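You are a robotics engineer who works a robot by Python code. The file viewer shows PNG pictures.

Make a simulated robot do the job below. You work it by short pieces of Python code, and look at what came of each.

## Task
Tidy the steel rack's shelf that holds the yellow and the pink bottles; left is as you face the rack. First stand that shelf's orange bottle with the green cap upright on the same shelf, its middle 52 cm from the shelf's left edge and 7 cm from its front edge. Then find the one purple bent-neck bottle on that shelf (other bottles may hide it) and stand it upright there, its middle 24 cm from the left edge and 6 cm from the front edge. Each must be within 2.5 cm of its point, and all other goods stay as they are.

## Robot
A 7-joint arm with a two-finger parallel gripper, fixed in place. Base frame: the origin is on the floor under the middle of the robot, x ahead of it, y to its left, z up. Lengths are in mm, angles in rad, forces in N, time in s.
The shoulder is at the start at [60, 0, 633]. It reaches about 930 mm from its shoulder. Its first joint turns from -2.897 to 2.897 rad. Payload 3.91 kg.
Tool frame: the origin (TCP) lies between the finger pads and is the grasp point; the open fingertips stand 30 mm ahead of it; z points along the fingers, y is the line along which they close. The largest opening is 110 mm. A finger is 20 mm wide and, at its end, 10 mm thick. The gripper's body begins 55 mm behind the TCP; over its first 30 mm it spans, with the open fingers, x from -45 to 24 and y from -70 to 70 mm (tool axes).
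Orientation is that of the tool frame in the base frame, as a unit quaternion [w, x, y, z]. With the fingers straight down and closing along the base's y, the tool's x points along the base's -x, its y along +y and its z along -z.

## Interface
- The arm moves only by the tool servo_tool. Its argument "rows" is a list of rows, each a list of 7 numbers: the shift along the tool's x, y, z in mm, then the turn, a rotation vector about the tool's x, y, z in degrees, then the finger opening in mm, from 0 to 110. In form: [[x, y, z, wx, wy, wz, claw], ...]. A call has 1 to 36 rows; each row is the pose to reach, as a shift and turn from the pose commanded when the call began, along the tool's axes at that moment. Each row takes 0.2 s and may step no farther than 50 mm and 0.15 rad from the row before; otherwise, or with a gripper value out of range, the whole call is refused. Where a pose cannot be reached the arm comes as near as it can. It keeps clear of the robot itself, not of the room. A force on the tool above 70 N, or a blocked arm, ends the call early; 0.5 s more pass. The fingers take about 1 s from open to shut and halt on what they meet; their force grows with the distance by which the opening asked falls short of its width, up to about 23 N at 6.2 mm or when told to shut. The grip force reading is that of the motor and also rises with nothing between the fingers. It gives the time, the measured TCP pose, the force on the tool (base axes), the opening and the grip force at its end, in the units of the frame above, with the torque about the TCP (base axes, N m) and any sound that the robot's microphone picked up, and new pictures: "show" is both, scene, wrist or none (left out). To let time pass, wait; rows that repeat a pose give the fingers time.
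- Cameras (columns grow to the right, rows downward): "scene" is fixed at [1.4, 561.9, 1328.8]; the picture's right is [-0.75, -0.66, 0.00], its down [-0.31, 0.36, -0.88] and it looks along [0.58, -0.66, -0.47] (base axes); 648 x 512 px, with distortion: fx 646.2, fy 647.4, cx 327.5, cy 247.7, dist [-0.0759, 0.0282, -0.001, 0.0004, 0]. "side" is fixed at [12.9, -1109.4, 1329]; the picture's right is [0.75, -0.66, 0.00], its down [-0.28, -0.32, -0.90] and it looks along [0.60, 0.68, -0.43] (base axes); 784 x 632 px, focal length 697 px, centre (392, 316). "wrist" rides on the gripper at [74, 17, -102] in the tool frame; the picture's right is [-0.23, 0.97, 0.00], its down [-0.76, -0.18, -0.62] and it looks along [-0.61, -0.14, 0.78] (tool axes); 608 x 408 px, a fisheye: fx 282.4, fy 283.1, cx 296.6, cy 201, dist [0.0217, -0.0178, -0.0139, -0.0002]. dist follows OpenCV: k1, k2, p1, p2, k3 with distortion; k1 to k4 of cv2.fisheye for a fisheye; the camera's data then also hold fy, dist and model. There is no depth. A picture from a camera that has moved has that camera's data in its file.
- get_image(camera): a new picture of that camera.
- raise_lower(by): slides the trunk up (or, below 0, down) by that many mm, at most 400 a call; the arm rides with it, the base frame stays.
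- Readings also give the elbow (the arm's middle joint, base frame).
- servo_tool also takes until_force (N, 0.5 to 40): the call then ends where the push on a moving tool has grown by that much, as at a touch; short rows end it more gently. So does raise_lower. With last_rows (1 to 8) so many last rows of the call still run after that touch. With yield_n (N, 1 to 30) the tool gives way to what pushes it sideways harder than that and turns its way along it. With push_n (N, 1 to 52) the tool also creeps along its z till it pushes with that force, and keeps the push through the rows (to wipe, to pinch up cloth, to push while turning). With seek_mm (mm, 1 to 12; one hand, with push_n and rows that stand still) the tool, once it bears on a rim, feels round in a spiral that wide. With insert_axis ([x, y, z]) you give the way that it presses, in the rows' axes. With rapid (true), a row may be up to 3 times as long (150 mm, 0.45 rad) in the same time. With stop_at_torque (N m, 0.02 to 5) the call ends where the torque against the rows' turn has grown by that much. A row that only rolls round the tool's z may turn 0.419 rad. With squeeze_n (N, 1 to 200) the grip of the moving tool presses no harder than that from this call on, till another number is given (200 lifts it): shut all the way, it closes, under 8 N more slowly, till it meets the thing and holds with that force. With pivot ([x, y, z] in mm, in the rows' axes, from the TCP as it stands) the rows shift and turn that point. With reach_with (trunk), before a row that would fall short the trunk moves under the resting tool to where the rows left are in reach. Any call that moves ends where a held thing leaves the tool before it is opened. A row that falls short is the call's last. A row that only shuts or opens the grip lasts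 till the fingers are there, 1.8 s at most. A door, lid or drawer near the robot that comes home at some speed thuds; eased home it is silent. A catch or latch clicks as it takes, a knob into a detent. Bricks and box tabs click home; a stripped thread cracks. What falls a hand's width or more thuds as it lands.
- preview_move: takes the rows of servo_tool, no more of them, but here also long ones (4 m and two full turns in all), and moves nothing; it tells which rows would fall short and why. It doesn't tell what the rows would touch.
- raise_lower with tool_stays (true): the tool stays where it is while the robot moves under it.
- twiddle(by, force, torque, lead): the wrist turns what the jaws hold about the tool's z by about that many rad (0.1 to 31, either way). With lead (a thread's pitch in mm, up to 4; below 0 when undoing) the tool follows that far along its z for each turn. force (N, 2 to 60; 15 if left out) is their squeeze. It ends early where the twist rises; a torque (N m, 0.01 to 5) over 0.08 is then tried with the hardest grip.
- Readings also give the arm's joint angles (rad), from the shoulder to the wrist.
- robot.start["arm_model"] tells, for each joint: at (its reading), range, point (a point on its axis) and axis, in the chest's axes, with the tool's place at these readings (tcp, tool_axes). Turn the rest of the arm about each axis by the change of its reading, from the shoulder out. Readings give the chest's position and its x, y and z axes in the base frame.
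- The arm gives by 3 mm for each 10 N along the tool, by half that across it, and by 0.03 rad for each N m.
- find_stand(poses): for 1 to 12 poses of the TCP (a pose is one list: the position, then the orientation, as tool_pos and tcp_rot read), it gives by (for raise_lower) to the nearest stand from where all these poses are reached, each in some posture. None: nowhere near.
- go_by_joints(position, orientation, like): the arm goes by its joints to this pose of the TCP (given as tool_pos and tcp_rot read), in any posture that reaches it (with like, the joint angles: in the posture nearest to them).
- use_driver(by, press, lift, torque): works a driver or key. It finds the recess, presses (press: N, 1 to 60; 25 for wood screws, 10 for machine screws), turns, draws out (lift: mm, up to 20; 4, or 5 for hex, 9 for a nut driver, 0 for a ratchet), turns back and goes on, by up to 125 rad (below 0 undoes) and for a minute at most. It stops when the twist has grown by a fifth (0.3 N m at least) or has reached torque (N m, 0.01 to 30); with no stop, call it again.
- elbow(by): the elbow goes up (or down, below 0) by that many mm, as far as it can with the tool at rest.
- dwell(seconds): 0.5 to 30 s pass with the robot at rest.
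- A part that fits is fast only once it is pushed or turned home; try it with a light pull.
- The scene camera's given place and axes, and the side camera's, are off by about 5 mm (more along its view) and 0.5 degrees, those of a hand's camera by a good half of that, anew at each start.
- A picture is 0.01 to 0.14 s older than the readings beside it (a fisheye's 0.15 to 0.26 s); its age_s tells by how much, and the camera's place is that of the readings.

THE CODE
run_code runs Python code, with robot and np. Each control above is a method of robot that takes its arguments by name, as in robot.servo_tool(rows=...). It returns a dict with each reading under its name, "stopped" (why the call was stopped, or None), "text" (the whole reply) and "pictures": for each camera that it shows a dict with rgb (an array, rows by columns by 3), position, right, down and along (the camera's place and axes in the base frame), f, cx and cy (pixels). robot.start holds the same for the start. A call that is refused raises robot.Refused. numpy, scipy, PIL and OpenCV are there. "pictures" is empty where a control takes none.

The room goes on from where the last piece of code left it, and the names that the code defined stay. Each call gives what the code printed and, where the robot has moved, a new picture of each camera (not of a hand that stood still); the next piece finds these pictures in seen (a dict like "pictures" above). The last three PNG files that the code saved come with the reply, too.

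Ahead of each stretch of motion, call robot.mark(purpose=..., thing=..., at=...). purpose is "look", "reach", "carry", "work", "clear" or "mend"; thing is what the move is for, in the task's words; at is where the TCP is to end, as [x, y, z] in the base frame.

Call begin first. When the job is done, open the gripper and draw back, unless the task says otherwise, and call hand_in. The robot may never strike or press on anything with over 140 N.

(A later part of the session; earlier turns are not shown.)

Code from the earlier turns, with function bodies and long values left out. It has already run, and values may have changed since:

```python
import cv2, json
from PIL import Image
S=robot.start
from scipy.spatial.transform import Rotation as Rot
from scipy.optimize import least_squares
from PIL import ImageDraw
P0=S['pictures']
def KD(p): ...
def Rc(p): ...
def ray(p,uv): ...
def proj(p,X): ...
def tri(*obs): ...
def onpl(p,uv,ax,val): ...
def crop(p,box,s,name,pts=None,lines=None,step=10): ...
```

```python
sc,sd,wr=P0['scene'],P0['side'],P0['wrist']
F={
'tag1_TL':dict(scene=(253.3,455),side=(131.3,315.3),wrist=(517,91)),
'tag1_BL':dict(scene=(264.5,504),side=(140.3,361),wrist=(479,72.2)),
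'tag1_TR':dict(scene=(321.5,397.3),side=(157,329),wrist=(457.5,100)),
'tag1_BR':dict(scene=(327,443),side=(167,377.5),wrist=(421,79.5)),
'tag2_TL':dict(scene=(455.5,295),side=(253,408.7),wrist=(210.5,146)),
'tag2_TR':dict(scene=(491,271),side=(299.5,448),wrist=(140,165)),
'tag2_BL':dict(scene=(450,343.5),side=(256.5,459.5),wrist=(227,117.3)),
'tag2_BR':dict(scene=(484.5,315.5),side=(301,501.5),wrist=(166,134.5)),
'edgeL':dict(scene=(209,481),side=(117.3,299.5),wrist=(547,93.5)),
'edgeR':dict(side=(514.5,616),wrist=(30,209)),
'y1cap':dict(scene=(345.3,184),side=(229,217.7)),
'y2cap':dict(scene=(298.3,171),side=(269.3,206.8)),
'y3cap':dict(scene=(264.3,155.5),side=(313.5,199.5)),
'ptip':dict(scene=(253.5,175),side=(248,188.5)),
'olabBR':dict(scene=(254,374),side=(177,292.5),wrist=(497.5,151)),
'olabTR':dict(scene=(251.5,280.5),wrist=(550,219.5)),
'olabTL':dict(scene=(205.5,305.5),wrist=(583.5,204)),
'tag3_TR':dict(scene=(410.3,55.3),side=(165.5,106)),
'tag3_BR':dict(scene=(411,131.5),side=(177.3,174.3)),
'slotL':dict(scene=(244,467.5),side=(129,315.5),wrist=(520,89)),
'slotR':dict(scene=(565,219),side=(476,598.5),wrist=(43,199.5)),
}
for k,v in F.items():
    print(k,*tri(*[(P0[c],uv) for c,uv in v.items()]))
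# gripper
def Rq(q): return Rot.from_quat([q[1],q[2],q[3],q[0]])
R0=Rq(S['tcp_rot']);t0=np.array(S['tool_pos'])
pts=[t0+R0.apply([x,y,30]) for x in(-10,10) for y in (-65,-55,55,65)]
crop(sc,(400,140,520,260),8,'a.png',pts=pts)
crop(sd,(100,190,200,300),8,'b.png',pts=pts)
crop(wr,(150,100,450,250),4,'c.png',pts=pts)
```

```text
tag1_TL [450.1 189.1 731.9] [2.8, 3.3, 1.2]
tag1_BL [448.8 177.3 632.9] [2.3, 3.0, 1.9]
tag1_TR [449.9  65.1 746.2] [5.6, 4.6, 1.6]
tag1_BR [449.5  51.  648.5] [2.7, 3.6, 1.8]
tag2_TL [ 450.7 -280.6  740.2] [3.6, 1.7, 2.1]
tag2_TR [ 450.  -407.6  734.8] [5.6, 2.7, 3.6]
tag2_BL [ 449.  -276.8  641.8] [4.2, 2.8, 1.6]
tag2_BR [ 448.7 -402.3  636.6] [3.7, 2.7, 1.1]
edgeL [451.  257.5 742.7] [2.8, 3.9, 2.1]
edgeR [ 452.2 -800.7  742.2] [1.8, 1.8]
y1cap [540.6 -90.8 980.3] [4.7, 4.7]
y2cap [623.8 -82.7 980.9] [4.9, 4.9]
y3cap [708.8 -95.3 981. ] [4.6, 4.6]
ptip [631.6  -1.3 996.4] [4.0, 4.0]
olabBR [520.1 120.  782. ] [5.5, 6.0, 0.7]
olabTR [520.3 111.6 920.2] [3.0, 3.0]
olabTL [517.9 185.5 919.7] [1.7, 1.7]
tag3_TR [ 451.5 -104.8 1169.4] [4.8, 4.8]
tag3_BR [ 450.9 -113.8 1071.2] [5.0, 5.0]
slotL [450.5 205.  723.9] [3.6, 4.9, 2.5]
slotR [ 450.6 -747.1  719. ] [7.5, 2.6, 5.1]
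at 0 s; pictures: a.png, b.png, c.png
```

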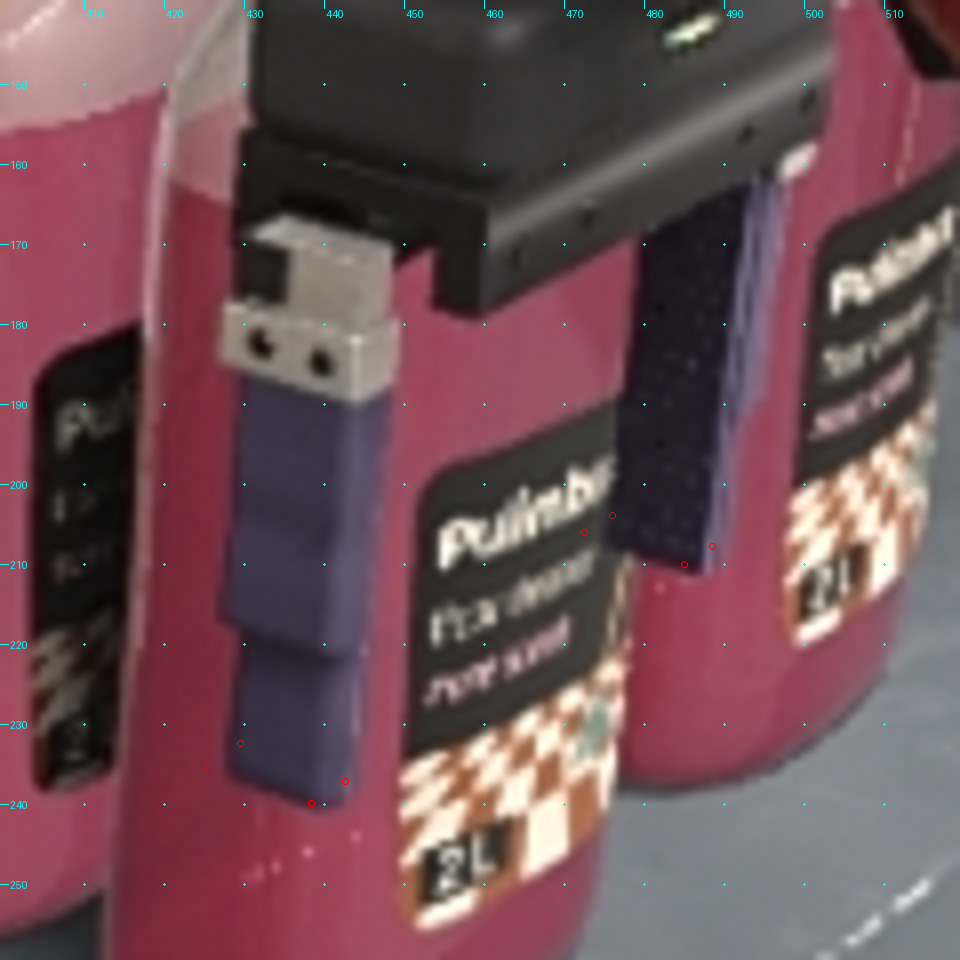

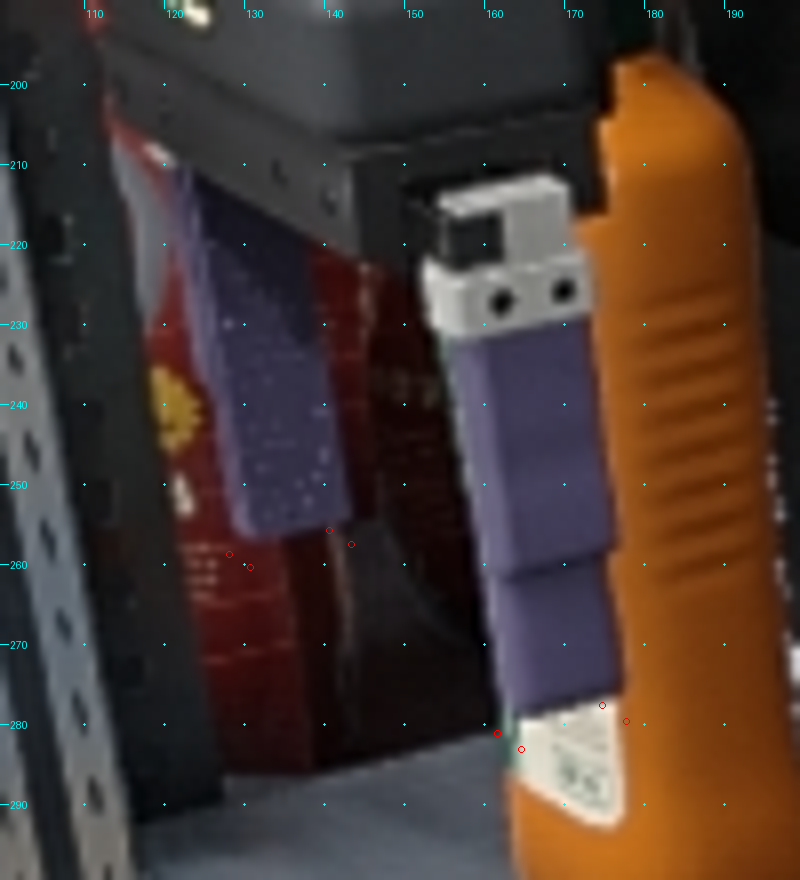

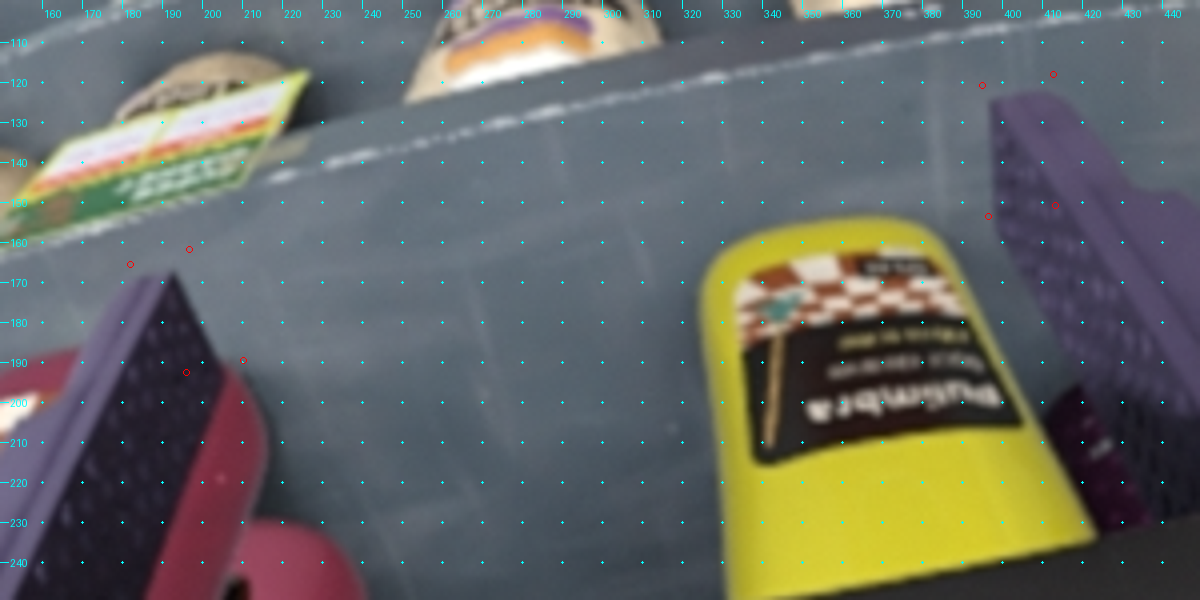

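```python
G=[('scene',(10,65,30),(440.5,241)),('scene',(-10,65,30),(427.5,236.5)),('scene',(10,-55,30),(487,211.3)),
('side',(10,55,30),(130.5,257)),('side',(-10,55,30),(143.3,254.3)),('side',(10,-65,30),(164,279)),('side',(-10,-65,30),(177.3,276)),
('wrist',(10,-55,30),(192.7,167.5)),('wrist',(-10,-55,30),(206,192.5)),('wrist',(10,55,30),(397,124)),('wrist',(-10,55,30),(398,153))]
def adj(p,d):
    q=dict(p); M=Rc(p)
    q['position']=np.array(p['position'])+M.T@d[:3]
    M2=Rot.from_rotvec(np.radians(d[3:])).as_matrix()@M
    q['right'],q['down'],q['along']=M2; return q
names=list(F); cams=['scene','side','wrist']
X0=np.array([tri(*[(P0[c],uv) for c,uv in F[k].items()])[0] for k in names])
def res(v):
    C={c:adj(P0[c],v[6*i:6*i+6]) for i,c in enumerate(cams)}
    X=v[18:].reshape(-1,3); r=[]
    for k,x in zip(names,X):
        for c,uv in F[k].items(): r+=list((proj(C[c],x)[0]-uv)/0.7)
    for c,x,uv in G: r+=list((proj(C[c],t0+R0.apply(x))[0]-uv)/(2 if c=='wrist' else 1))
    sg=np.array([4,4,6,.4,.4,.4]*2+[2.5,2.5,3,.25,.25,.25])
    return np.r_[r,v[:18]/sg]
o=least_squares(res,np.r_[np.zeros(18),X0.ravel()],loss='soft_l1')
DC={c:o.x[6*i:6*i+6] for i,c in enumerate(cams)}
print({c:d.round(2) for c,d in DC.items()})
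def fix(P): return {c:adj(p,DC[c]) for c,p in P.items()}
C0=fix(P0); sc,sd,wr=C0['scene'],C0['side'],C0['wrist']
for k,v in F.items():
    print(k,*tri(*[(C0[c],uv) for c,uv in v.items()]))
```

```text
{'scene': array([ 0.28, -1.09, -5.48, -0.01,  0.29,  0.17]), 'side': array([-0.78, -0.05,  1.82,  0.25, -0.04,  0.17]), 'wrist': array([ 0.38, -2.24,  3.54, -0.02, -0.07, -0.2 ])}
tag1_TL [452.2 190.6 726.3] [0.4, 0.5, 0.3]
tag1_BL [450.9 178.9 626.5] [0.7, 0.8, 0.3]
tag1_TR [451.9  65.7 741.2] [2.0, 1.0, 1.0]
tag1_BR [451.5  51.8 643. ] [0.8, 0.3, 1.2]
tag2_TL [ 452.4 -280.6  736.6] [1.4, 1.2, 1.1]
tag2_TR [ 451.8 -407.5  731.5] [1.5, 0.4, 1.5]
tag2_BL [ 450.8 -276.8  637.8] [0.9, 0.5, 1.0]
tag2_BR [ 450.6 -402.4  632.8] [1.3, 0.6, 1.5]
edgeL [453.3 259.6 736.7] [0.3, 0.6, 0.6]
edgeR [ 452.8 -800.3  736.5] [0.4, 0.4]
y1cap [543.  -89.8 977.5] [0.2, 0.2]
y2cap [626.7 -80.8 978. ] [0.1, 0.1]
y3cap [712.2 -92.6 978.1] [0.2, 0.2]
ptip [6.344e+02 9.000e-01 9.933e+02] [0.8, 0.8]
olabBR [522.6 121.3 776.9] [1.6, 2.1, 0.5]
olabTR [523.8 113.  917.9] [0.8, 0.8]
olabTL [521.4 187.4 917.3] [0.3, 0.3]
tag3_TR [ 453.2 -102.8 1167.7] [0.1, 0.1]
tag3_BR [ 452.8 -113.2 1069. ] [0.4, 0.4]
slotL [452.7 206.6 718.1] [0.5, 1.2, 1.0]
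slotR [ 452.9 -746.9  716. ] [1.5, 0.7, 0.9]
at 0 s; pictures: none, as the robot has not moved
```

```python
np.set_printoptions(suppress=True,precision=2)
ZS=737
print('left edge side',[onpl(sd,uv,2,ZS) for uv in [(140,286.3),(150,283.7),(160,281),(118,292.3),(127,290)]])
print('left edge wrist',[onpl(wr,uv,2,ZS) for uv in [(554,130),(551,147),(547,164),(557,110)]])
print('left edge scene',[onpl(sc,uv,2,ZS) for uv in [(146,467),(160,480),(100,422),(50,370)]])
print('post outer',[onpl(sc,uv,0,451) for uv in [(163.5,382),(174,440),(184,508),(113,60),(130,160)]])
print('post inner',[onpl(sc,uv,0,451) for uv in [(196,382),(201,412),(157,45),(171,175)]])
print('right edge side',[onpl(sd,uv,2,ZS) for uv in [(570,615),(618,572)]])
print('upper shelf',[onpl(sc,uv,0,453) for uv in [(166,132),(330,85),(171,172),(330,119.5)]])
print('tag3',[onpl(sc,uv,0,452) for uv in [(343.5,86),(349.5,167.5),(411,131.5),(410.3,55.3)]])
print('front edge',[onpl(sc,uv,2,ZS) for uv in [(236,461),(274,432),(418,324),(500,263),(550,222)]],[onpl(sd,uv,2,ZS) for uv in [(126,306),(179,348.5),(370,502),(500,603)]],[onpl(wr,uv,2,ZS) for uv in [(531,93.5),(415,104.5),(325,119),(220,144),(128,170)]])
# top-down orthophotos
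def ortho(p,z,xr=(400,900),yr=(-600,400),s=1.4):
    ys=np.arange(yr[1],yr[0],-1/s); xs=np.arange(xr[1],xr[0],-1/s)
    Y,X=np.meshgrid(ys,xs); uv=proj(p,np.c_[X.ravel(),Y.ravel(),np.full(X.size,z)]).reshape(*X.shape,2).astype(np.float32)
    im=Image.fromarray(cv2.remap(p['rgb'],uv[...,0],uv[...,1],cv2.INTER_CUBIC)); d=ImageDraw.Draw(im)
    for y in range(yr[0],yr[1],50):
        u=(yr[1]-y)*s; d.line([u,0,u,im.height],fill=(0,200,200)); d.text((u+2,2),str(y),fill='white')
    for x in range(xr[0],xr[1],50):
        v=(xr[1]-x)*s; d.line([0,v,im.width,v],fill=(0,200,200)); d.text((2,v+2),str(x),fill='white')
    return im
ortho(sc,ZS).save('a.png');ortho(sd,ZS).save('b.png');ortho(wr,ZS).save('c.png')
```

```text
left edge side [array([516.9, 296.5, 737. ]), array([539.3, 296.3, 737. ]), array([562.4, 296.7, 737. ]), array([468.3, 295.4, 737. ]), array([487.6, 295. , 737. ])]
left edge wrist [array([524.6, 295.7, 737. ]), array([560.4, 297. , 737. ]), array([598.2, 297.2, 737. ]), array([484.8, 295.4, 737. ])]
left edge scene [array([526.4, 297.2, 737. ]), array([497.3, 297.8, 737. ]), array([635.9, 292.9, 737. ]), array([785.4, 284.6, 737. ])]
post outer [array([451. , 299.2, 912.5]), array([451. , 298. , 832.7]), array([451. , 299.7, 727.6]), array([ 451. ,  300.7, 1227.5]), array([ 451. ,  298.4, 1145.7])]
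post inner [array([451. , 261.2, 888.8]), array([451. , 259.8, 846.1]), array([ 451. ,  259.4, 1232.5]), array([ 451. ,  260.3, 1120.9])]
right edge side [array([ 496.5, -837.7,  737. ]), array([ 585.8, -837.4,  737. ])]
upper shelf [array([ 453. ,  259. , 1159.3]), array([ 453. ,   46.2, 1159.1]), array([ 453. ,  258.6, 1122.7]), array([ 453. ,   46.1, 1121. ])]
tag3 [array([ 452. ,   24.9, 1154.2]), array([ 452. ,   12.2, 1055.3]), array([ 452. , -112.4, 1069. ]), array([ 452. , -101. , 1168.2])]
front edge [array([453.2, 217.7, 737. ]), array([453.9, 152.4, 737. ]), array([ 452.7, -168.2,  737. ]), array([ 449.3, -433.8,  737. ]), array([ 453.9, -663.5,  737. ])] [array([453.4, 216.2, 737. ]), array([452.7, -24.7, 737. ]), array([ 450.7, -566.4,  737. ]), array([ 453.4, -779.7,  737. ])] [array([452.9, 215.2, 737. ]), array([453.6,   3.1, 737. ]), array([ 452.4, -119.1,  737. ]), array([ 453.4, -264.9,  737. ]), array([ 451.3, -432.4,  737. ])]
at 0 s; pictures: a.png, b.png, c.png
```

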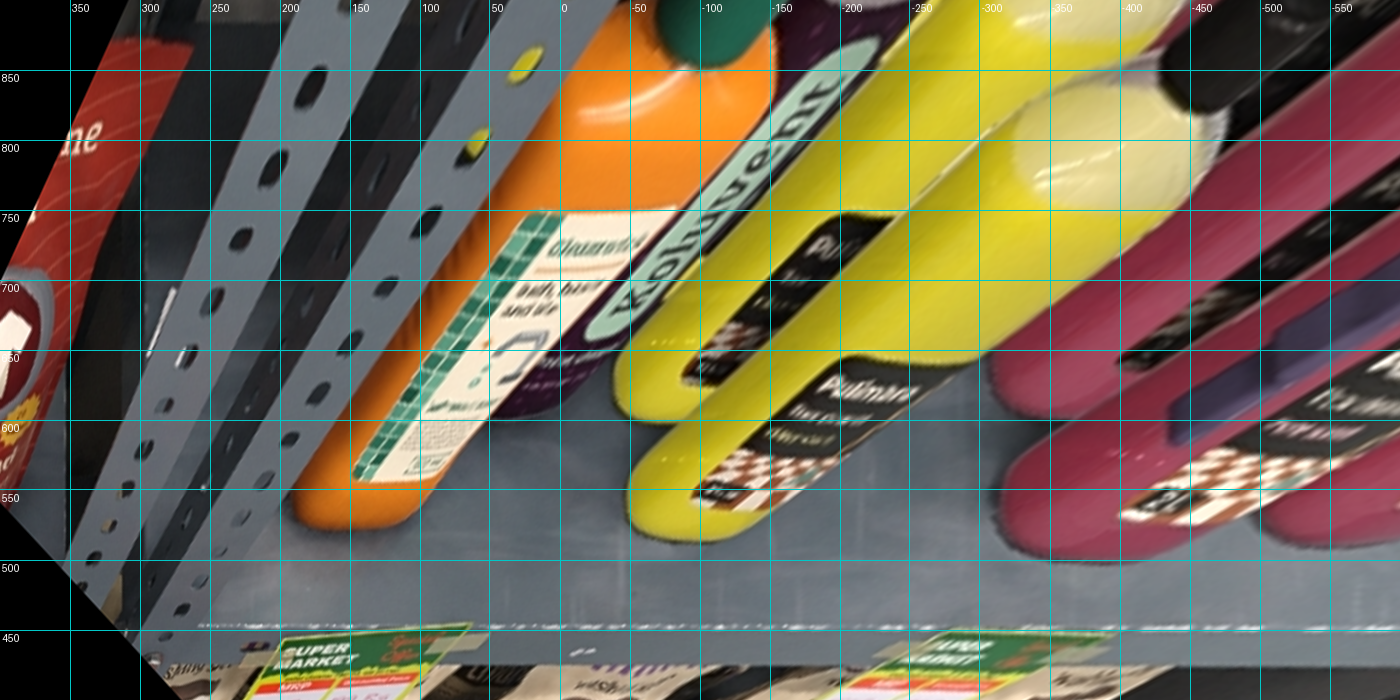

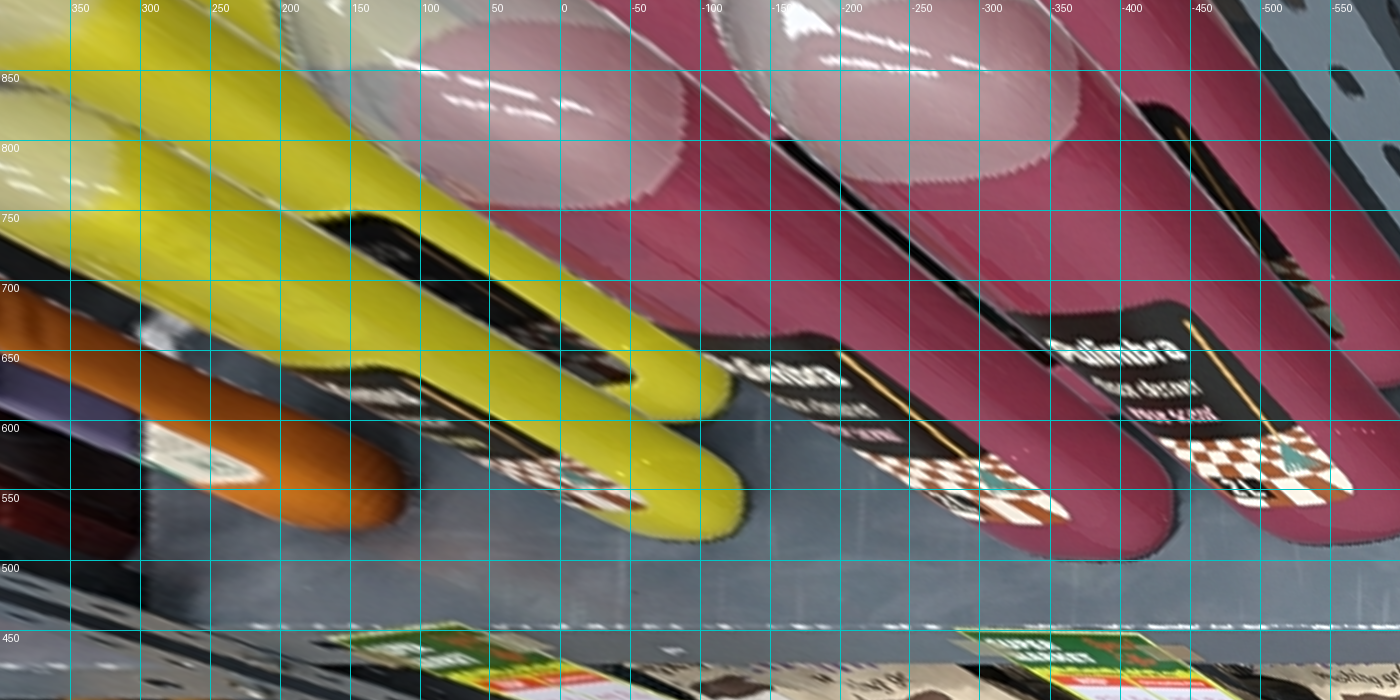

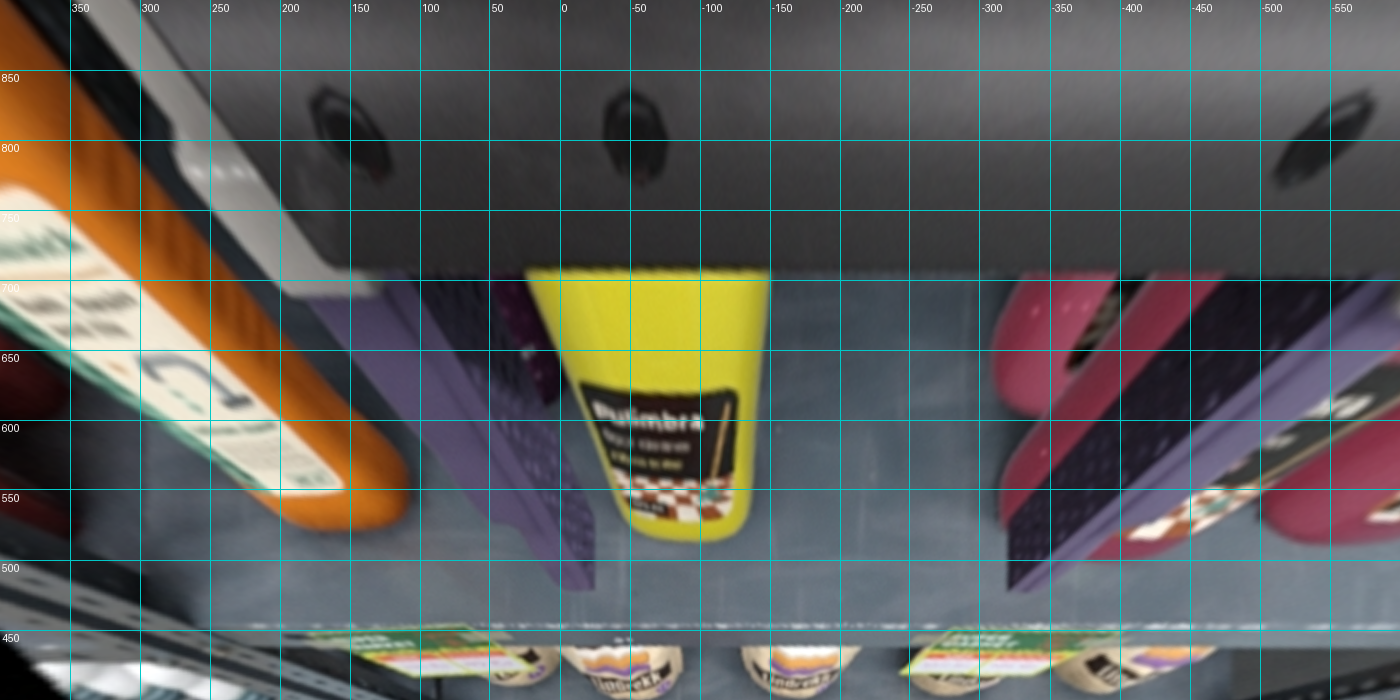

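```python
for x in (540,545,550): print('ocap top',onpl(sc,(208.8,220),0,x))
# tangent lines at a given height from silhouettes
def omask(p):
    h=cv2.cvtColor(p['rgb'],cv2.COLOR_RGB2HSV); return (h[...,0]>6)&(h[...,0]<20)&(h[...,1]>150)&(h[...,2]>45)
ims=[]
for z in (760,830,870,920):
    row=[np.array(ortho(p,z,xr=(500,700),yr=(-50,250),s=1.5)) for p in (sc,sd,wr)]
    ims.append(np.hstack(row))
Image.fromarray(np.vstack(ims)).save('a.png')
def orthox(p,x,yr=(-150,300),zr=(700,1050),s=2):
    ys=np.arange(yr[1],yr[0],-1/s); zs=np.arange(zr[1],zr[0],-1/s)
    Y,Z=np.meshgrid(ys,zs); uv=proj(p,np.c_[np.full(Y.size,x),Y.ravel(),Z.ravel()]).reshape(*Y.shape,2).astype(np.float32)
    im=Image.fromarray(cv2.remap(p['rgb'],uv[...,0],uv[...,1],cv2.INTER_CUBIC)); d=ImageDraw.Draw(im)
    for y in range(yr[0],yr[1],50):
        u=(yr[1]-y)*s; d.line([u,0,u,im.height],fill=(0,200,200)); d.text((u+2,2),str(y),fill='white')
    for z in range(zr[0],zr[1],50):
        v=(zr[1]-z)*s; d.line([0,v,im.width,v],fill=(0,200,200)); d.text((2,v+2),str(z),fill='white')
    return im
Image.fromarray(np.hstack([np.array(orthox(p,546,yr=(50,250),s=2.5)) for p in (sc,sd,wr)])).save('b.png')
orthox(sc,632,yr=(-150,150),s=3).save('c.png')
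```

```text
ocap top [ 540.   156.9 1011. ]
ocap top [ 545.   153.1 1008.1]
ocap top [ 550.   149.3 1005.1]
at 0 s; pictures: a.png, b.png, c.png
```

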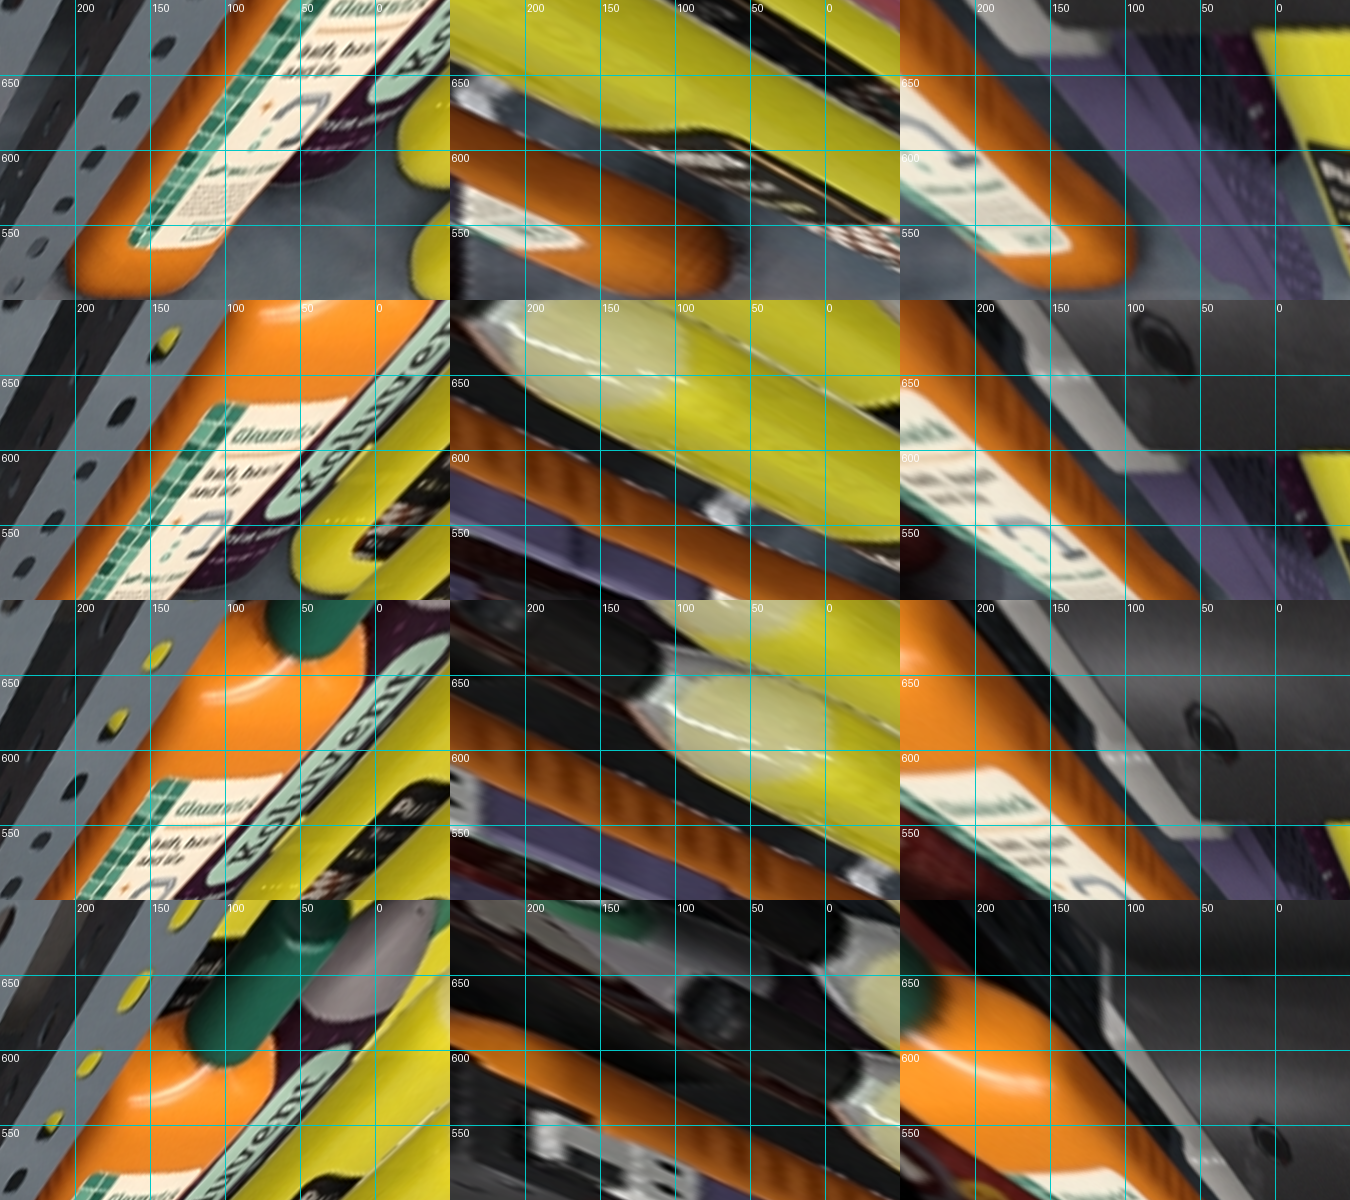

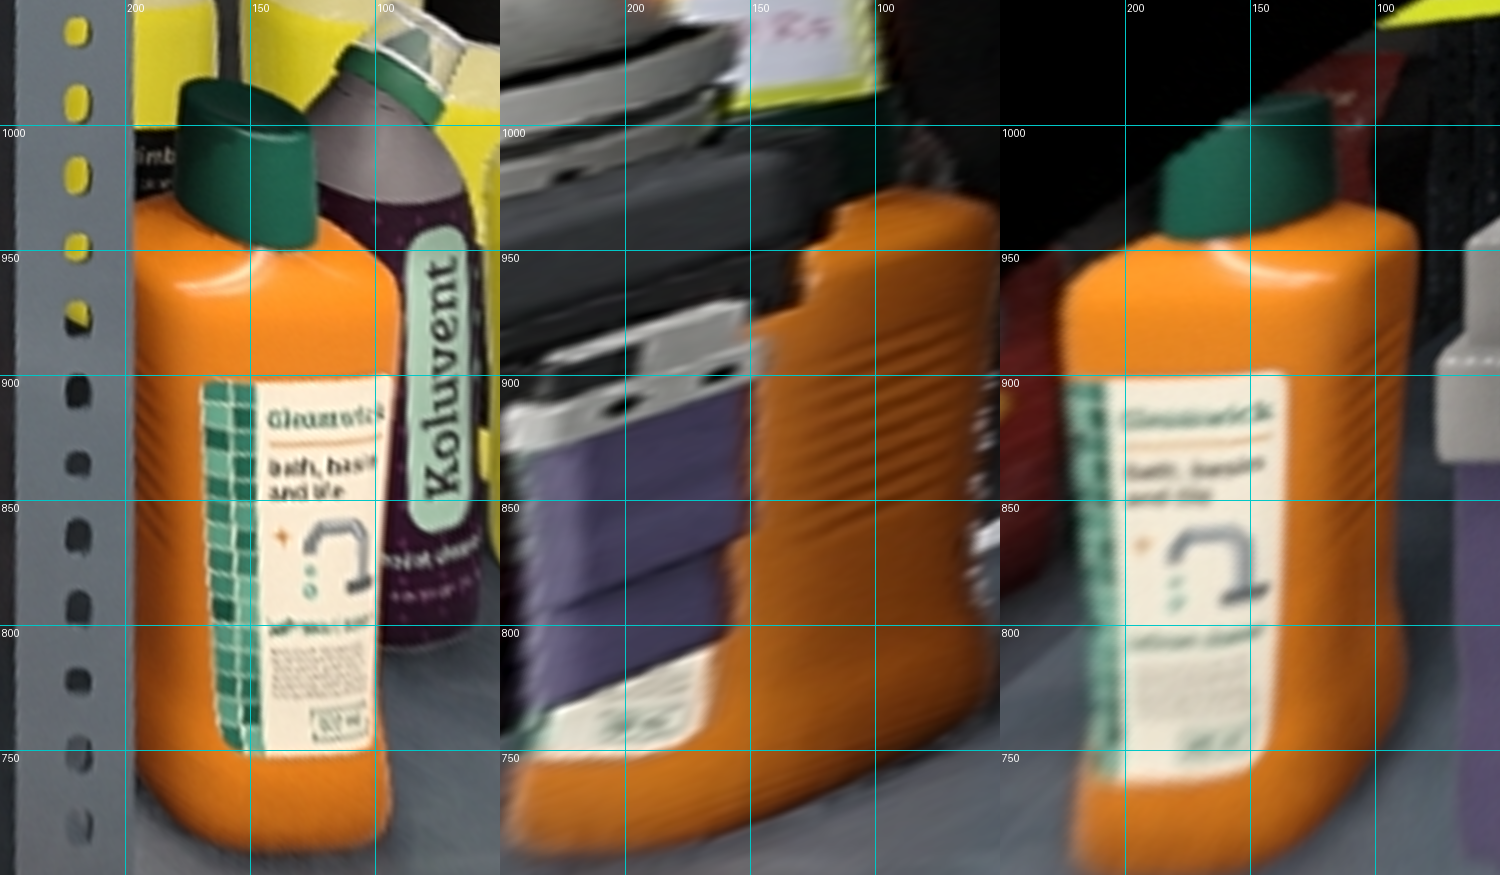

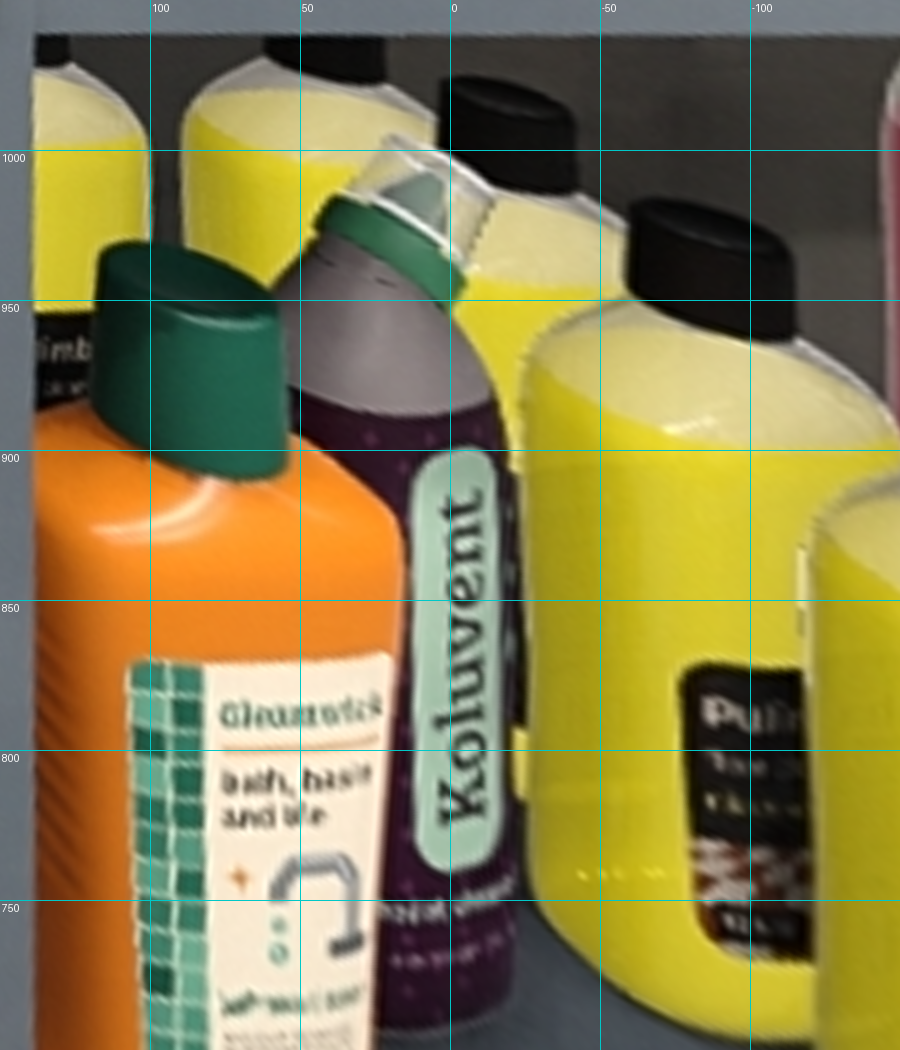

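```python
from scipy.spatial.transform import Slerp
from scipy.interpolate import CubicSpline, PchipInterpolator
AM=S['arm_model']
def fk(q,chest=np.array(S['chest position'])):
    R=np.eye(3);t=np.zeros(3);pts=[]
    for i in range(7):
        p=np.array(AM['point'][i]);a=np.array(AM['axis'][i]);a=a/np.linalg.norm(a)
        pts.append(R@p+t+chest)
        Ri=Rot.from_rotvec(a*(q[i]-AM['at'][i])).as_matrix()
        t=R@(p-Ri@p)+t;R=R@Ri
    return R@np.array(AM['tcp'])+t+chest,Rot.from_matrix(R@np.array(AM['tool_axes']).T),np.array(pts)
def RH(yaw=0,pitch=0):
    return Rot.from_euler('z',yaw,degrees=True)*Rot.from_euler('y',90+pitch,degrees=True)
def qof(R): x,y,z,w=R.as_quat(); return [float(w),float(x),float(y),float(z)]
def torows(p0,R0_,path):
    return [[*map(float,R0_.inv().apply(np.array(p)-p0)),*map(float,np.degrees((R0_.inv()*R).as_rotvec())),float(c)] for p,R,c in path]
def bez(ctrl,s):
    c=[np.array(x,float) for x in ctrl]
    while len(c)>1: c=[a*(1-s)+b*s for a,b in zip(c[:-1],c[1:])]
    return c[0]
ease=lambda s: .5-.5*np.cos(np.pi*np.clip(s,0,1))
def simik(q,path):
    lo,hi=np.array(AM['range']).T; q=np.clip(q,lo+1e-4,hi-1e-4)
    for p,R,c in path:
        q0=q.copy()
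        def r(q):
            t,Rr,_=fk(q); return np.r_[t-p,300*(Rr.inv()*R).as_rotvec(),3*(q-q0)]
        q=least_squares(r,q,bounds=(lo,hi)).x
        print(np.round(p),q.round(2),'elbow',fk(q)[2][3].round(),'err',np.linalg.norm(r(q)[:6]).round(1))
    return q
Rg=RH(2,0)
pre=np.array([455,148,872.])
N=18; sl=Slerp([0,1],Rot.concatenate([R0,Rg]))
path=[(bez([t0,(372,-20,960),(360,145,875),pre],ease(i/N)),sl(float(ease(i/N))),110) for i in range(1,N+1)]
rows=torows(t0,R0,path)
print(robot.preview_move(rows=rows)['text'])
q=simik(np.array(S['joint angles']),path)
q=simik(q,[(np.array(p),Rg,0) for p in [(547,151,872),(460,100,885),(460,0,885),(460,-100,885),(460,-200,885),(523,-223,872),(430,-223,872),(430,-100,872),(450,20,865),(630,20,865)]])
print(robot.find_stand(poses=[[*p,*qof(Rg)] for p in [(455,148,872),(547,151,872),(460,0,885),(523,-223,872),(430,-223,872),(430,-50,872),(630,20,865),(513,57,865),(410,57,865)]])['text'])
```

```text
every row is in reach
[ 382. -139.  979.] [ 0.84  0.03  0.45  1.11 -0.01  1.99 -0.39] elbow [ 104.  -24. 1006.] err 0.0
[ 381. -131.  978.] [ 0.84 -0.    0.44  1.16  0.02  1.94 -0.39] elbow [  95.  -14. 1008.] err 0.0
[ 380. -117.  975.] [ 0.85 -0.06  0.43  1.23  0.07  1.88 -0.39] elbow [  80.    2. 1009.] err 0.0
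[379. -98. 970.] [ 0.85 -0.14  0.41  1.32  0.14  1.78 -0.4 ] elbow [  60.   24. 1009.] err 0.0
[377. -74. 964.] [ 0.84 -0.24  0.39  1.44  0.22  1.67 -0.4 ] elbow [  35.   49. 1006.] err 0.0
[376. -46. 955.] [ 0.82 -0.34  0.38  1.56  0.29  1.54 -0.4 ] elbow [  8.  77. 998.] err 0.0
[375. -15. 944.] [ 0.79 -0.45  0.37  1.7   0.38  1.39 -0.4 ] elbow [-22. 103. 986.] err 0.0
[376.  17. 932.] [ 0.76 -0.56  0.38  1.83  0.46  1.23 -0.4 ] elbow [-52. 126. 970.] err 0.0
[379.  48. 920.] [ 0.72 -0.65  0.41  1.95  0.54  1.06 -0.39] elbow [-79. 144. 952.] err 0.0
[384.  76. 907.] [ 0.69 -0.73  0.45  2.07  0.63  0.88 -0.4 ] elbow [-102.  156.  935.] err 0.0
[392. 100. 896.] [ 0.65 -0.78  0.51  2.16  0.72  0.68 -0.41] elbow [-119.  160.  923.] err 0.0
[402. 119. 887.] [ 0.6  -0.79  0.57  2.24  0.8   0.47 -0.43] elbow [-129.  155.  919.] err 0.0
[414. 132. 881.] [ 0.53 -0.75  0.62  2.3   0.86  0.23 -0.46] elbow [-131.  136.  927.] err 0.0
[426. 141. 876.] [ 0.42 -0.67  0.65  2.34  0.86 -0.01 -0.46] elbow [-121.  107.  945.] err 0.0
[437. 145. 874.] [ 0.34 -0.59  0.66  2.37  0.8  -0.21 -0.42] elbow [-103.   84.  962.] err 0.0
[447. 147. 872.] [ 0.31 -0.52  0.67  2.38  0.75 -0.34 -0.38] elbow [-87.  71. 972.] err 0.0
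[453. 148. 872.] [ 0.29 -0.49  0.68  2.39  0.71 -0.42 -0.36] elbow [-75.  66. 978.] err 0.0
[455. 148. 872.] [ 0.29 -0.47  0.68  2.39  0.7  -0.45 -0.35] elbow [-71.  64. 980.] err 0.0
[547 151 872] [ 0.34 -0.15  0.74  2.2   0.69 -0.59 -0.49] elbow [  42.   34. 1008.] err 0.0
[460 100 885] [ 0.12 -0.46  0.4   2.41  0.52 -0.42 -0.3 ] elbow [-72.  31. 984.] err 0.1
[460   0 885] [-0.2  -0.49 -0.16  2.45  0.07 -0.4  -0.14] elbow [-78. -35. 982.] err 0.1
[ 460 -100  885] [-0.56 -0.6  -0.7   2.39 -0.25 -0.32 -0.13] elbow [ -84. -119.  960.] err 0.1
[ 460 -200  885] [-0.81 -0.8  -1.03  2.25 -0.44 -0.15 -0.24] elbow [ -92. -208.  907.] err 0.0
[ 523 -223  872] [-1.07 -0.76 -1.26  2.12 -0.46 -0.21 -0.27] elbow [ -27. -236.  913.] err 0.0
[ 430 -223  872] [-0.77 -0.93 -1.04  2.28 -0.48 -0.09 -0.28] elbow [-123. -224.  874.] err 0.0
[ 430 -100  872] [-0.52 -0.69 -0.67  2.47 -0.19 -0.31 -0.23] elbow [-115. -128.  941.] err 0.1
[450  20 865] [-0.31 -0.5  -0.17  2.51  0.29 -0.48 -0.34] elbow [-77. -51. 980.] err 0.1
[630  20 865] [-0.24  0.03 -0.21  2.08 -0.01 -0.53  0.01] elbow [ 108.    3. 1007.] err 0.1
by: -100.0
at 0 s; pictures: scene, wrist, side
```

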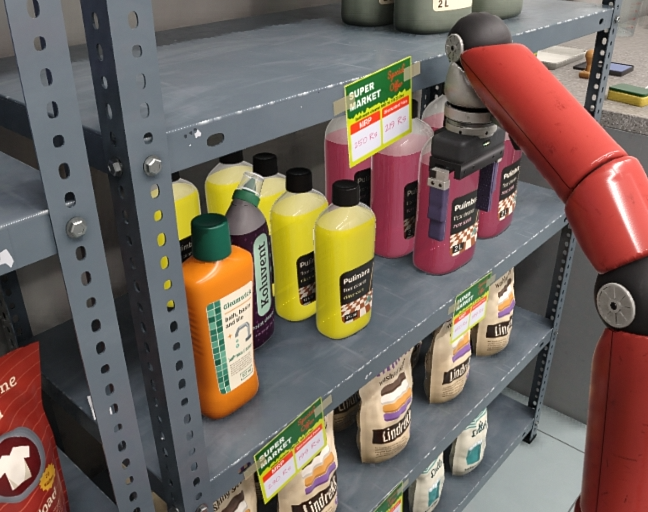

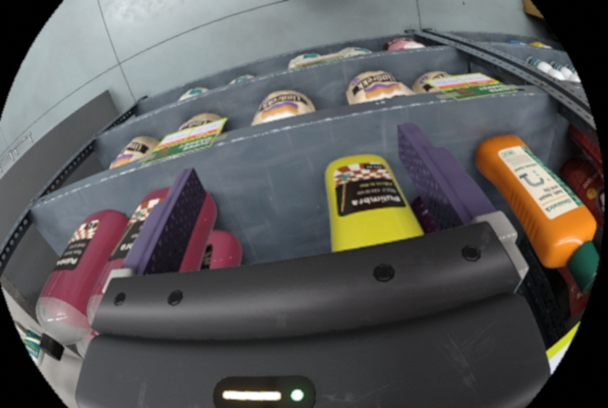

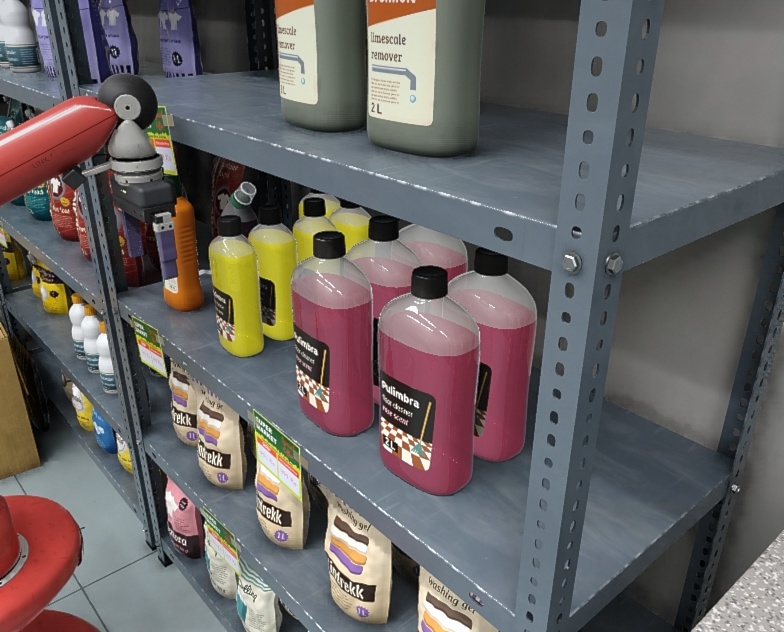

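```python
PP=[(455,148,872),(547,151,872),(460,0,885),(523,-223,872),(440,-223,872),(440,-50,872),(630,20,865),(513,57,865),(420,57,885)]
for pit in (0,10,15,20):
    print(pit,[robot.find_stand(poses=[[*p,*qof(RH(0,pit))]])['text'] for p in PP])
```

```text
0 ['by: 0.0', 'by: 0.0', 'by: 0.0', 'by: 0.0', 'by: 0.0', 'by: 0.0', 'by: 0.0', 'by: 0.0', 'by: 0.0']
10 ['by: 0.0', 'by: 0.0', 'by: 0.0', 'by: 0.0', 'by: 0.0', 'by: 0.0', 'by: 0.0', 'by: 0.0', 'by: 0.0']
15 ['by: 0.0', 'by: 0.0', 'by: 0.0', 'by: 0.0', 'by: 0.0', 'by: 0.0', 'by: 0.0', 'by: 0.0', 'by: 0.0']
20 ['by: 0.0', 'by: 0.0', 'by: 0.0', 'by: 0.0', 'by: 0.0', 'by: 0.0', 'by: 0.0', 'by: 0.0', 'by: 0.0']
at 0 s; pictures: scene, wrist, side
```

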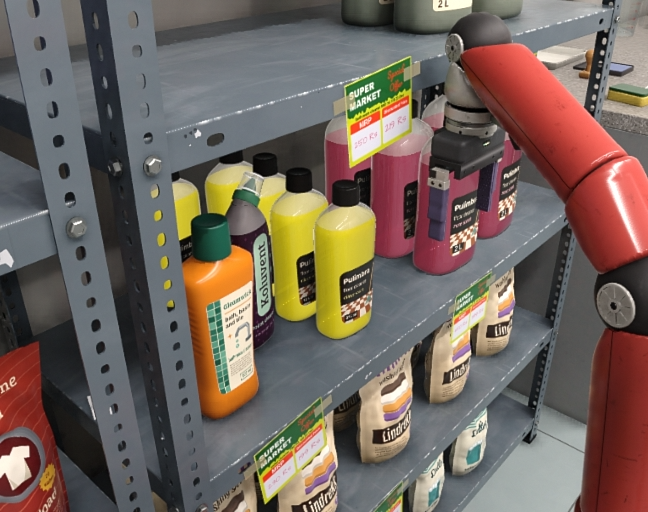

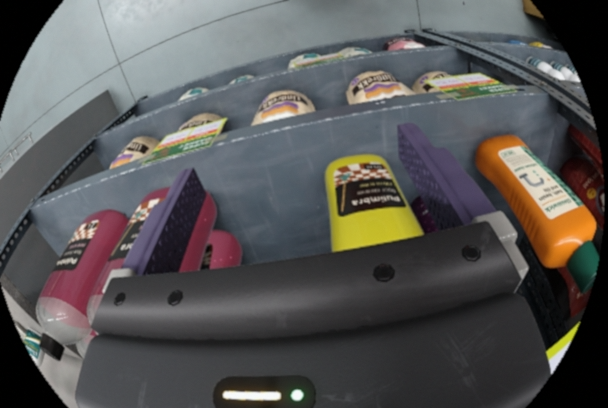

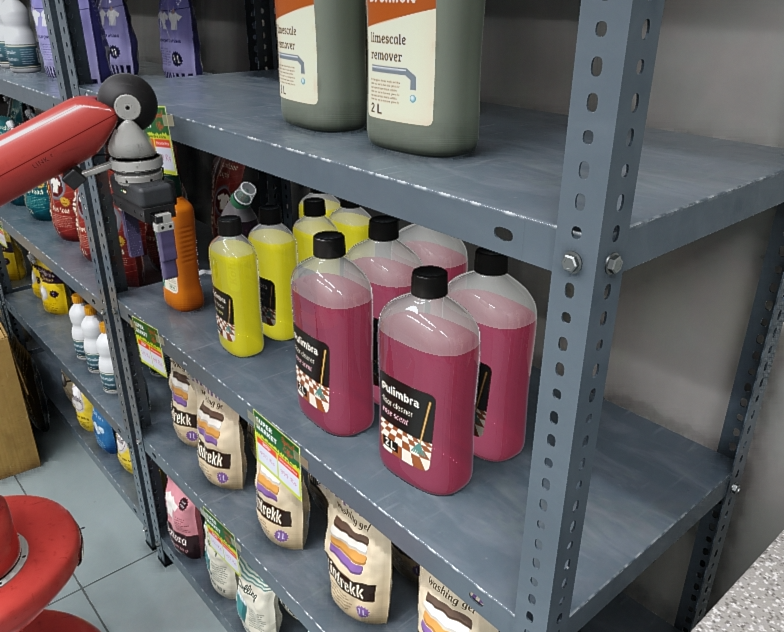

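```python
Rg=RH(2,15)
pre=np.array([460,148,880.])
way=[(pre,Rg,110),((547,151,870),Rg,110),((460,110,885),Rg,110),((460,0,885),Rg,110),((460,-200,885),Rg,110),((523,-223,870),Rg,110),((440,-223,875),Rg,110),((440,-50,875),Rg,110),((460,80,875),RH(-15,15),110),((630,25,865),RH(-15,15),110),((513,57,865),RH(-15,15),110),((410,80,895),RH(-15,15),110)]
print(robot.preview_move(rows=torows(t0,R0,way))['text'])
N=16; sl=Slerp([0,1],Rot.concatenate([R0,Rg]))
path=[(bez([t0,(372,-20,960),(370,145,895),pre],ease(i/N)),sl(float(ease(i/N))),110) for i in range(1,N+1)]
rows=torows(t0,R0,path)
print(robot.preview_move(rows=rows)['text'])
q=simik(np.array(S['joint angles']),path[::3]+way)
print(np.linalg.norm(np.diff(np.array(rows)[:,:3],axis=0),axis=1).max(),np.linalg.norm(np.diff(np.array(rows)[:,3:6],axis=0),axis=1).max())
```

```text
every row is in reach
every row is in reach
[ 382. -139.  979.] [ 0.84  0.03  0.45  1.12 -0.01  1.99 -0.39] elbow [ 104.  -24. 1007.] err 0.0
[379. -86. 968.] [ 0.83 -0.16  0.41  1.35  0.15  1.77 -0.38] elbow [  54.   29. 1009.] err 0.0
[379.  13. 940.] [ 0.75 -0.47  0.42  1.71  0.37  1.36 -0.33] elbow [-30. 106. 983.] err 0.0
[400. 105. 905.] [ 0.69 -0.69  0.55  2.02  0.57  0.85 -0.28] elbow [-93. 151. 942.] err 0.0
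[439. 144. 885.] [ 0.62 -0.68  0.7   2.18  0.7   0.33 -0.3 ] elbow [-99. 144. 942.] err 0.0
[460. 148. 880.] [ 0.57 -0.6   0.75  2.23  0.71  0.09 -0.31] elbow [-84. 124. 958.] err 0.0
[460. 148. 880.] [ 0.57 -0.6   0.75  2.23  0.71  0.09 -0.31] elbow [-84. 124. 958.] err 0.0
[547 151 870] [ 0.88 -0.38  1.07  2.07  0.69 -0.03 -0.34] elbow [  9. 116. 988.] err 0.0
[460 110 885] [ 0.44 -0.55  0.57  2.25  0.7   0.07 -0.42] elbow [-84.  91. 969.] err 0.1
[460   0 885] [-0.06 -0.49 -0.06  2.3   0.58  0.03 -0.61] elbow [-83. -11. 981.] err 0.1
[ 460 -200  885] [-0.64 -0.61 -0.95  2.12  0.42  0.21 -0.95] elbow [ -79. -142.  952.] err 0.1
[ 523 -223  870] [-0.98 -0.58 -1.24  2.    0.41  0.14 -0.99] elbow [ -18. -181.  954.] err 0.0
[ 440 -223  875] [-0.63 -0.68 -0.99  2.13  0.37  0.24 -0.96] elbow [ -97. -154.  938.] err 0.0
[440 -50 875] [-0.23 -0.57 -0.32  2.34  0.54  0.05 -0.72] elbow [-103.  -51.  968.] err 0.1
[460  80 875] [-0.46 -0.36  0.08  2.24  1.65 -0.75 -1.39] elbow [-26. -39. 997.] err 0.1
[630  25 865] [-0.28  0.03 -0.08  1.91  1.41 -0.45 -1.27] elbow [ 109.   11. 1007.] err 0.0
[513  57 865] [-0.35 -0.24  0.04  2.18  1.52 -0.62 -1.31] elbow [   9.  -17. 1006.] err 0.0
[410  80 895] [-0.46 -0.49  0.14  2.26  1.81 -0.81 -1.53] elbow [-71. -59. 981.] err 0.0
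37.37527111737461 7.318179151977535
at 0 s; pictures: scene, wrist, side
```

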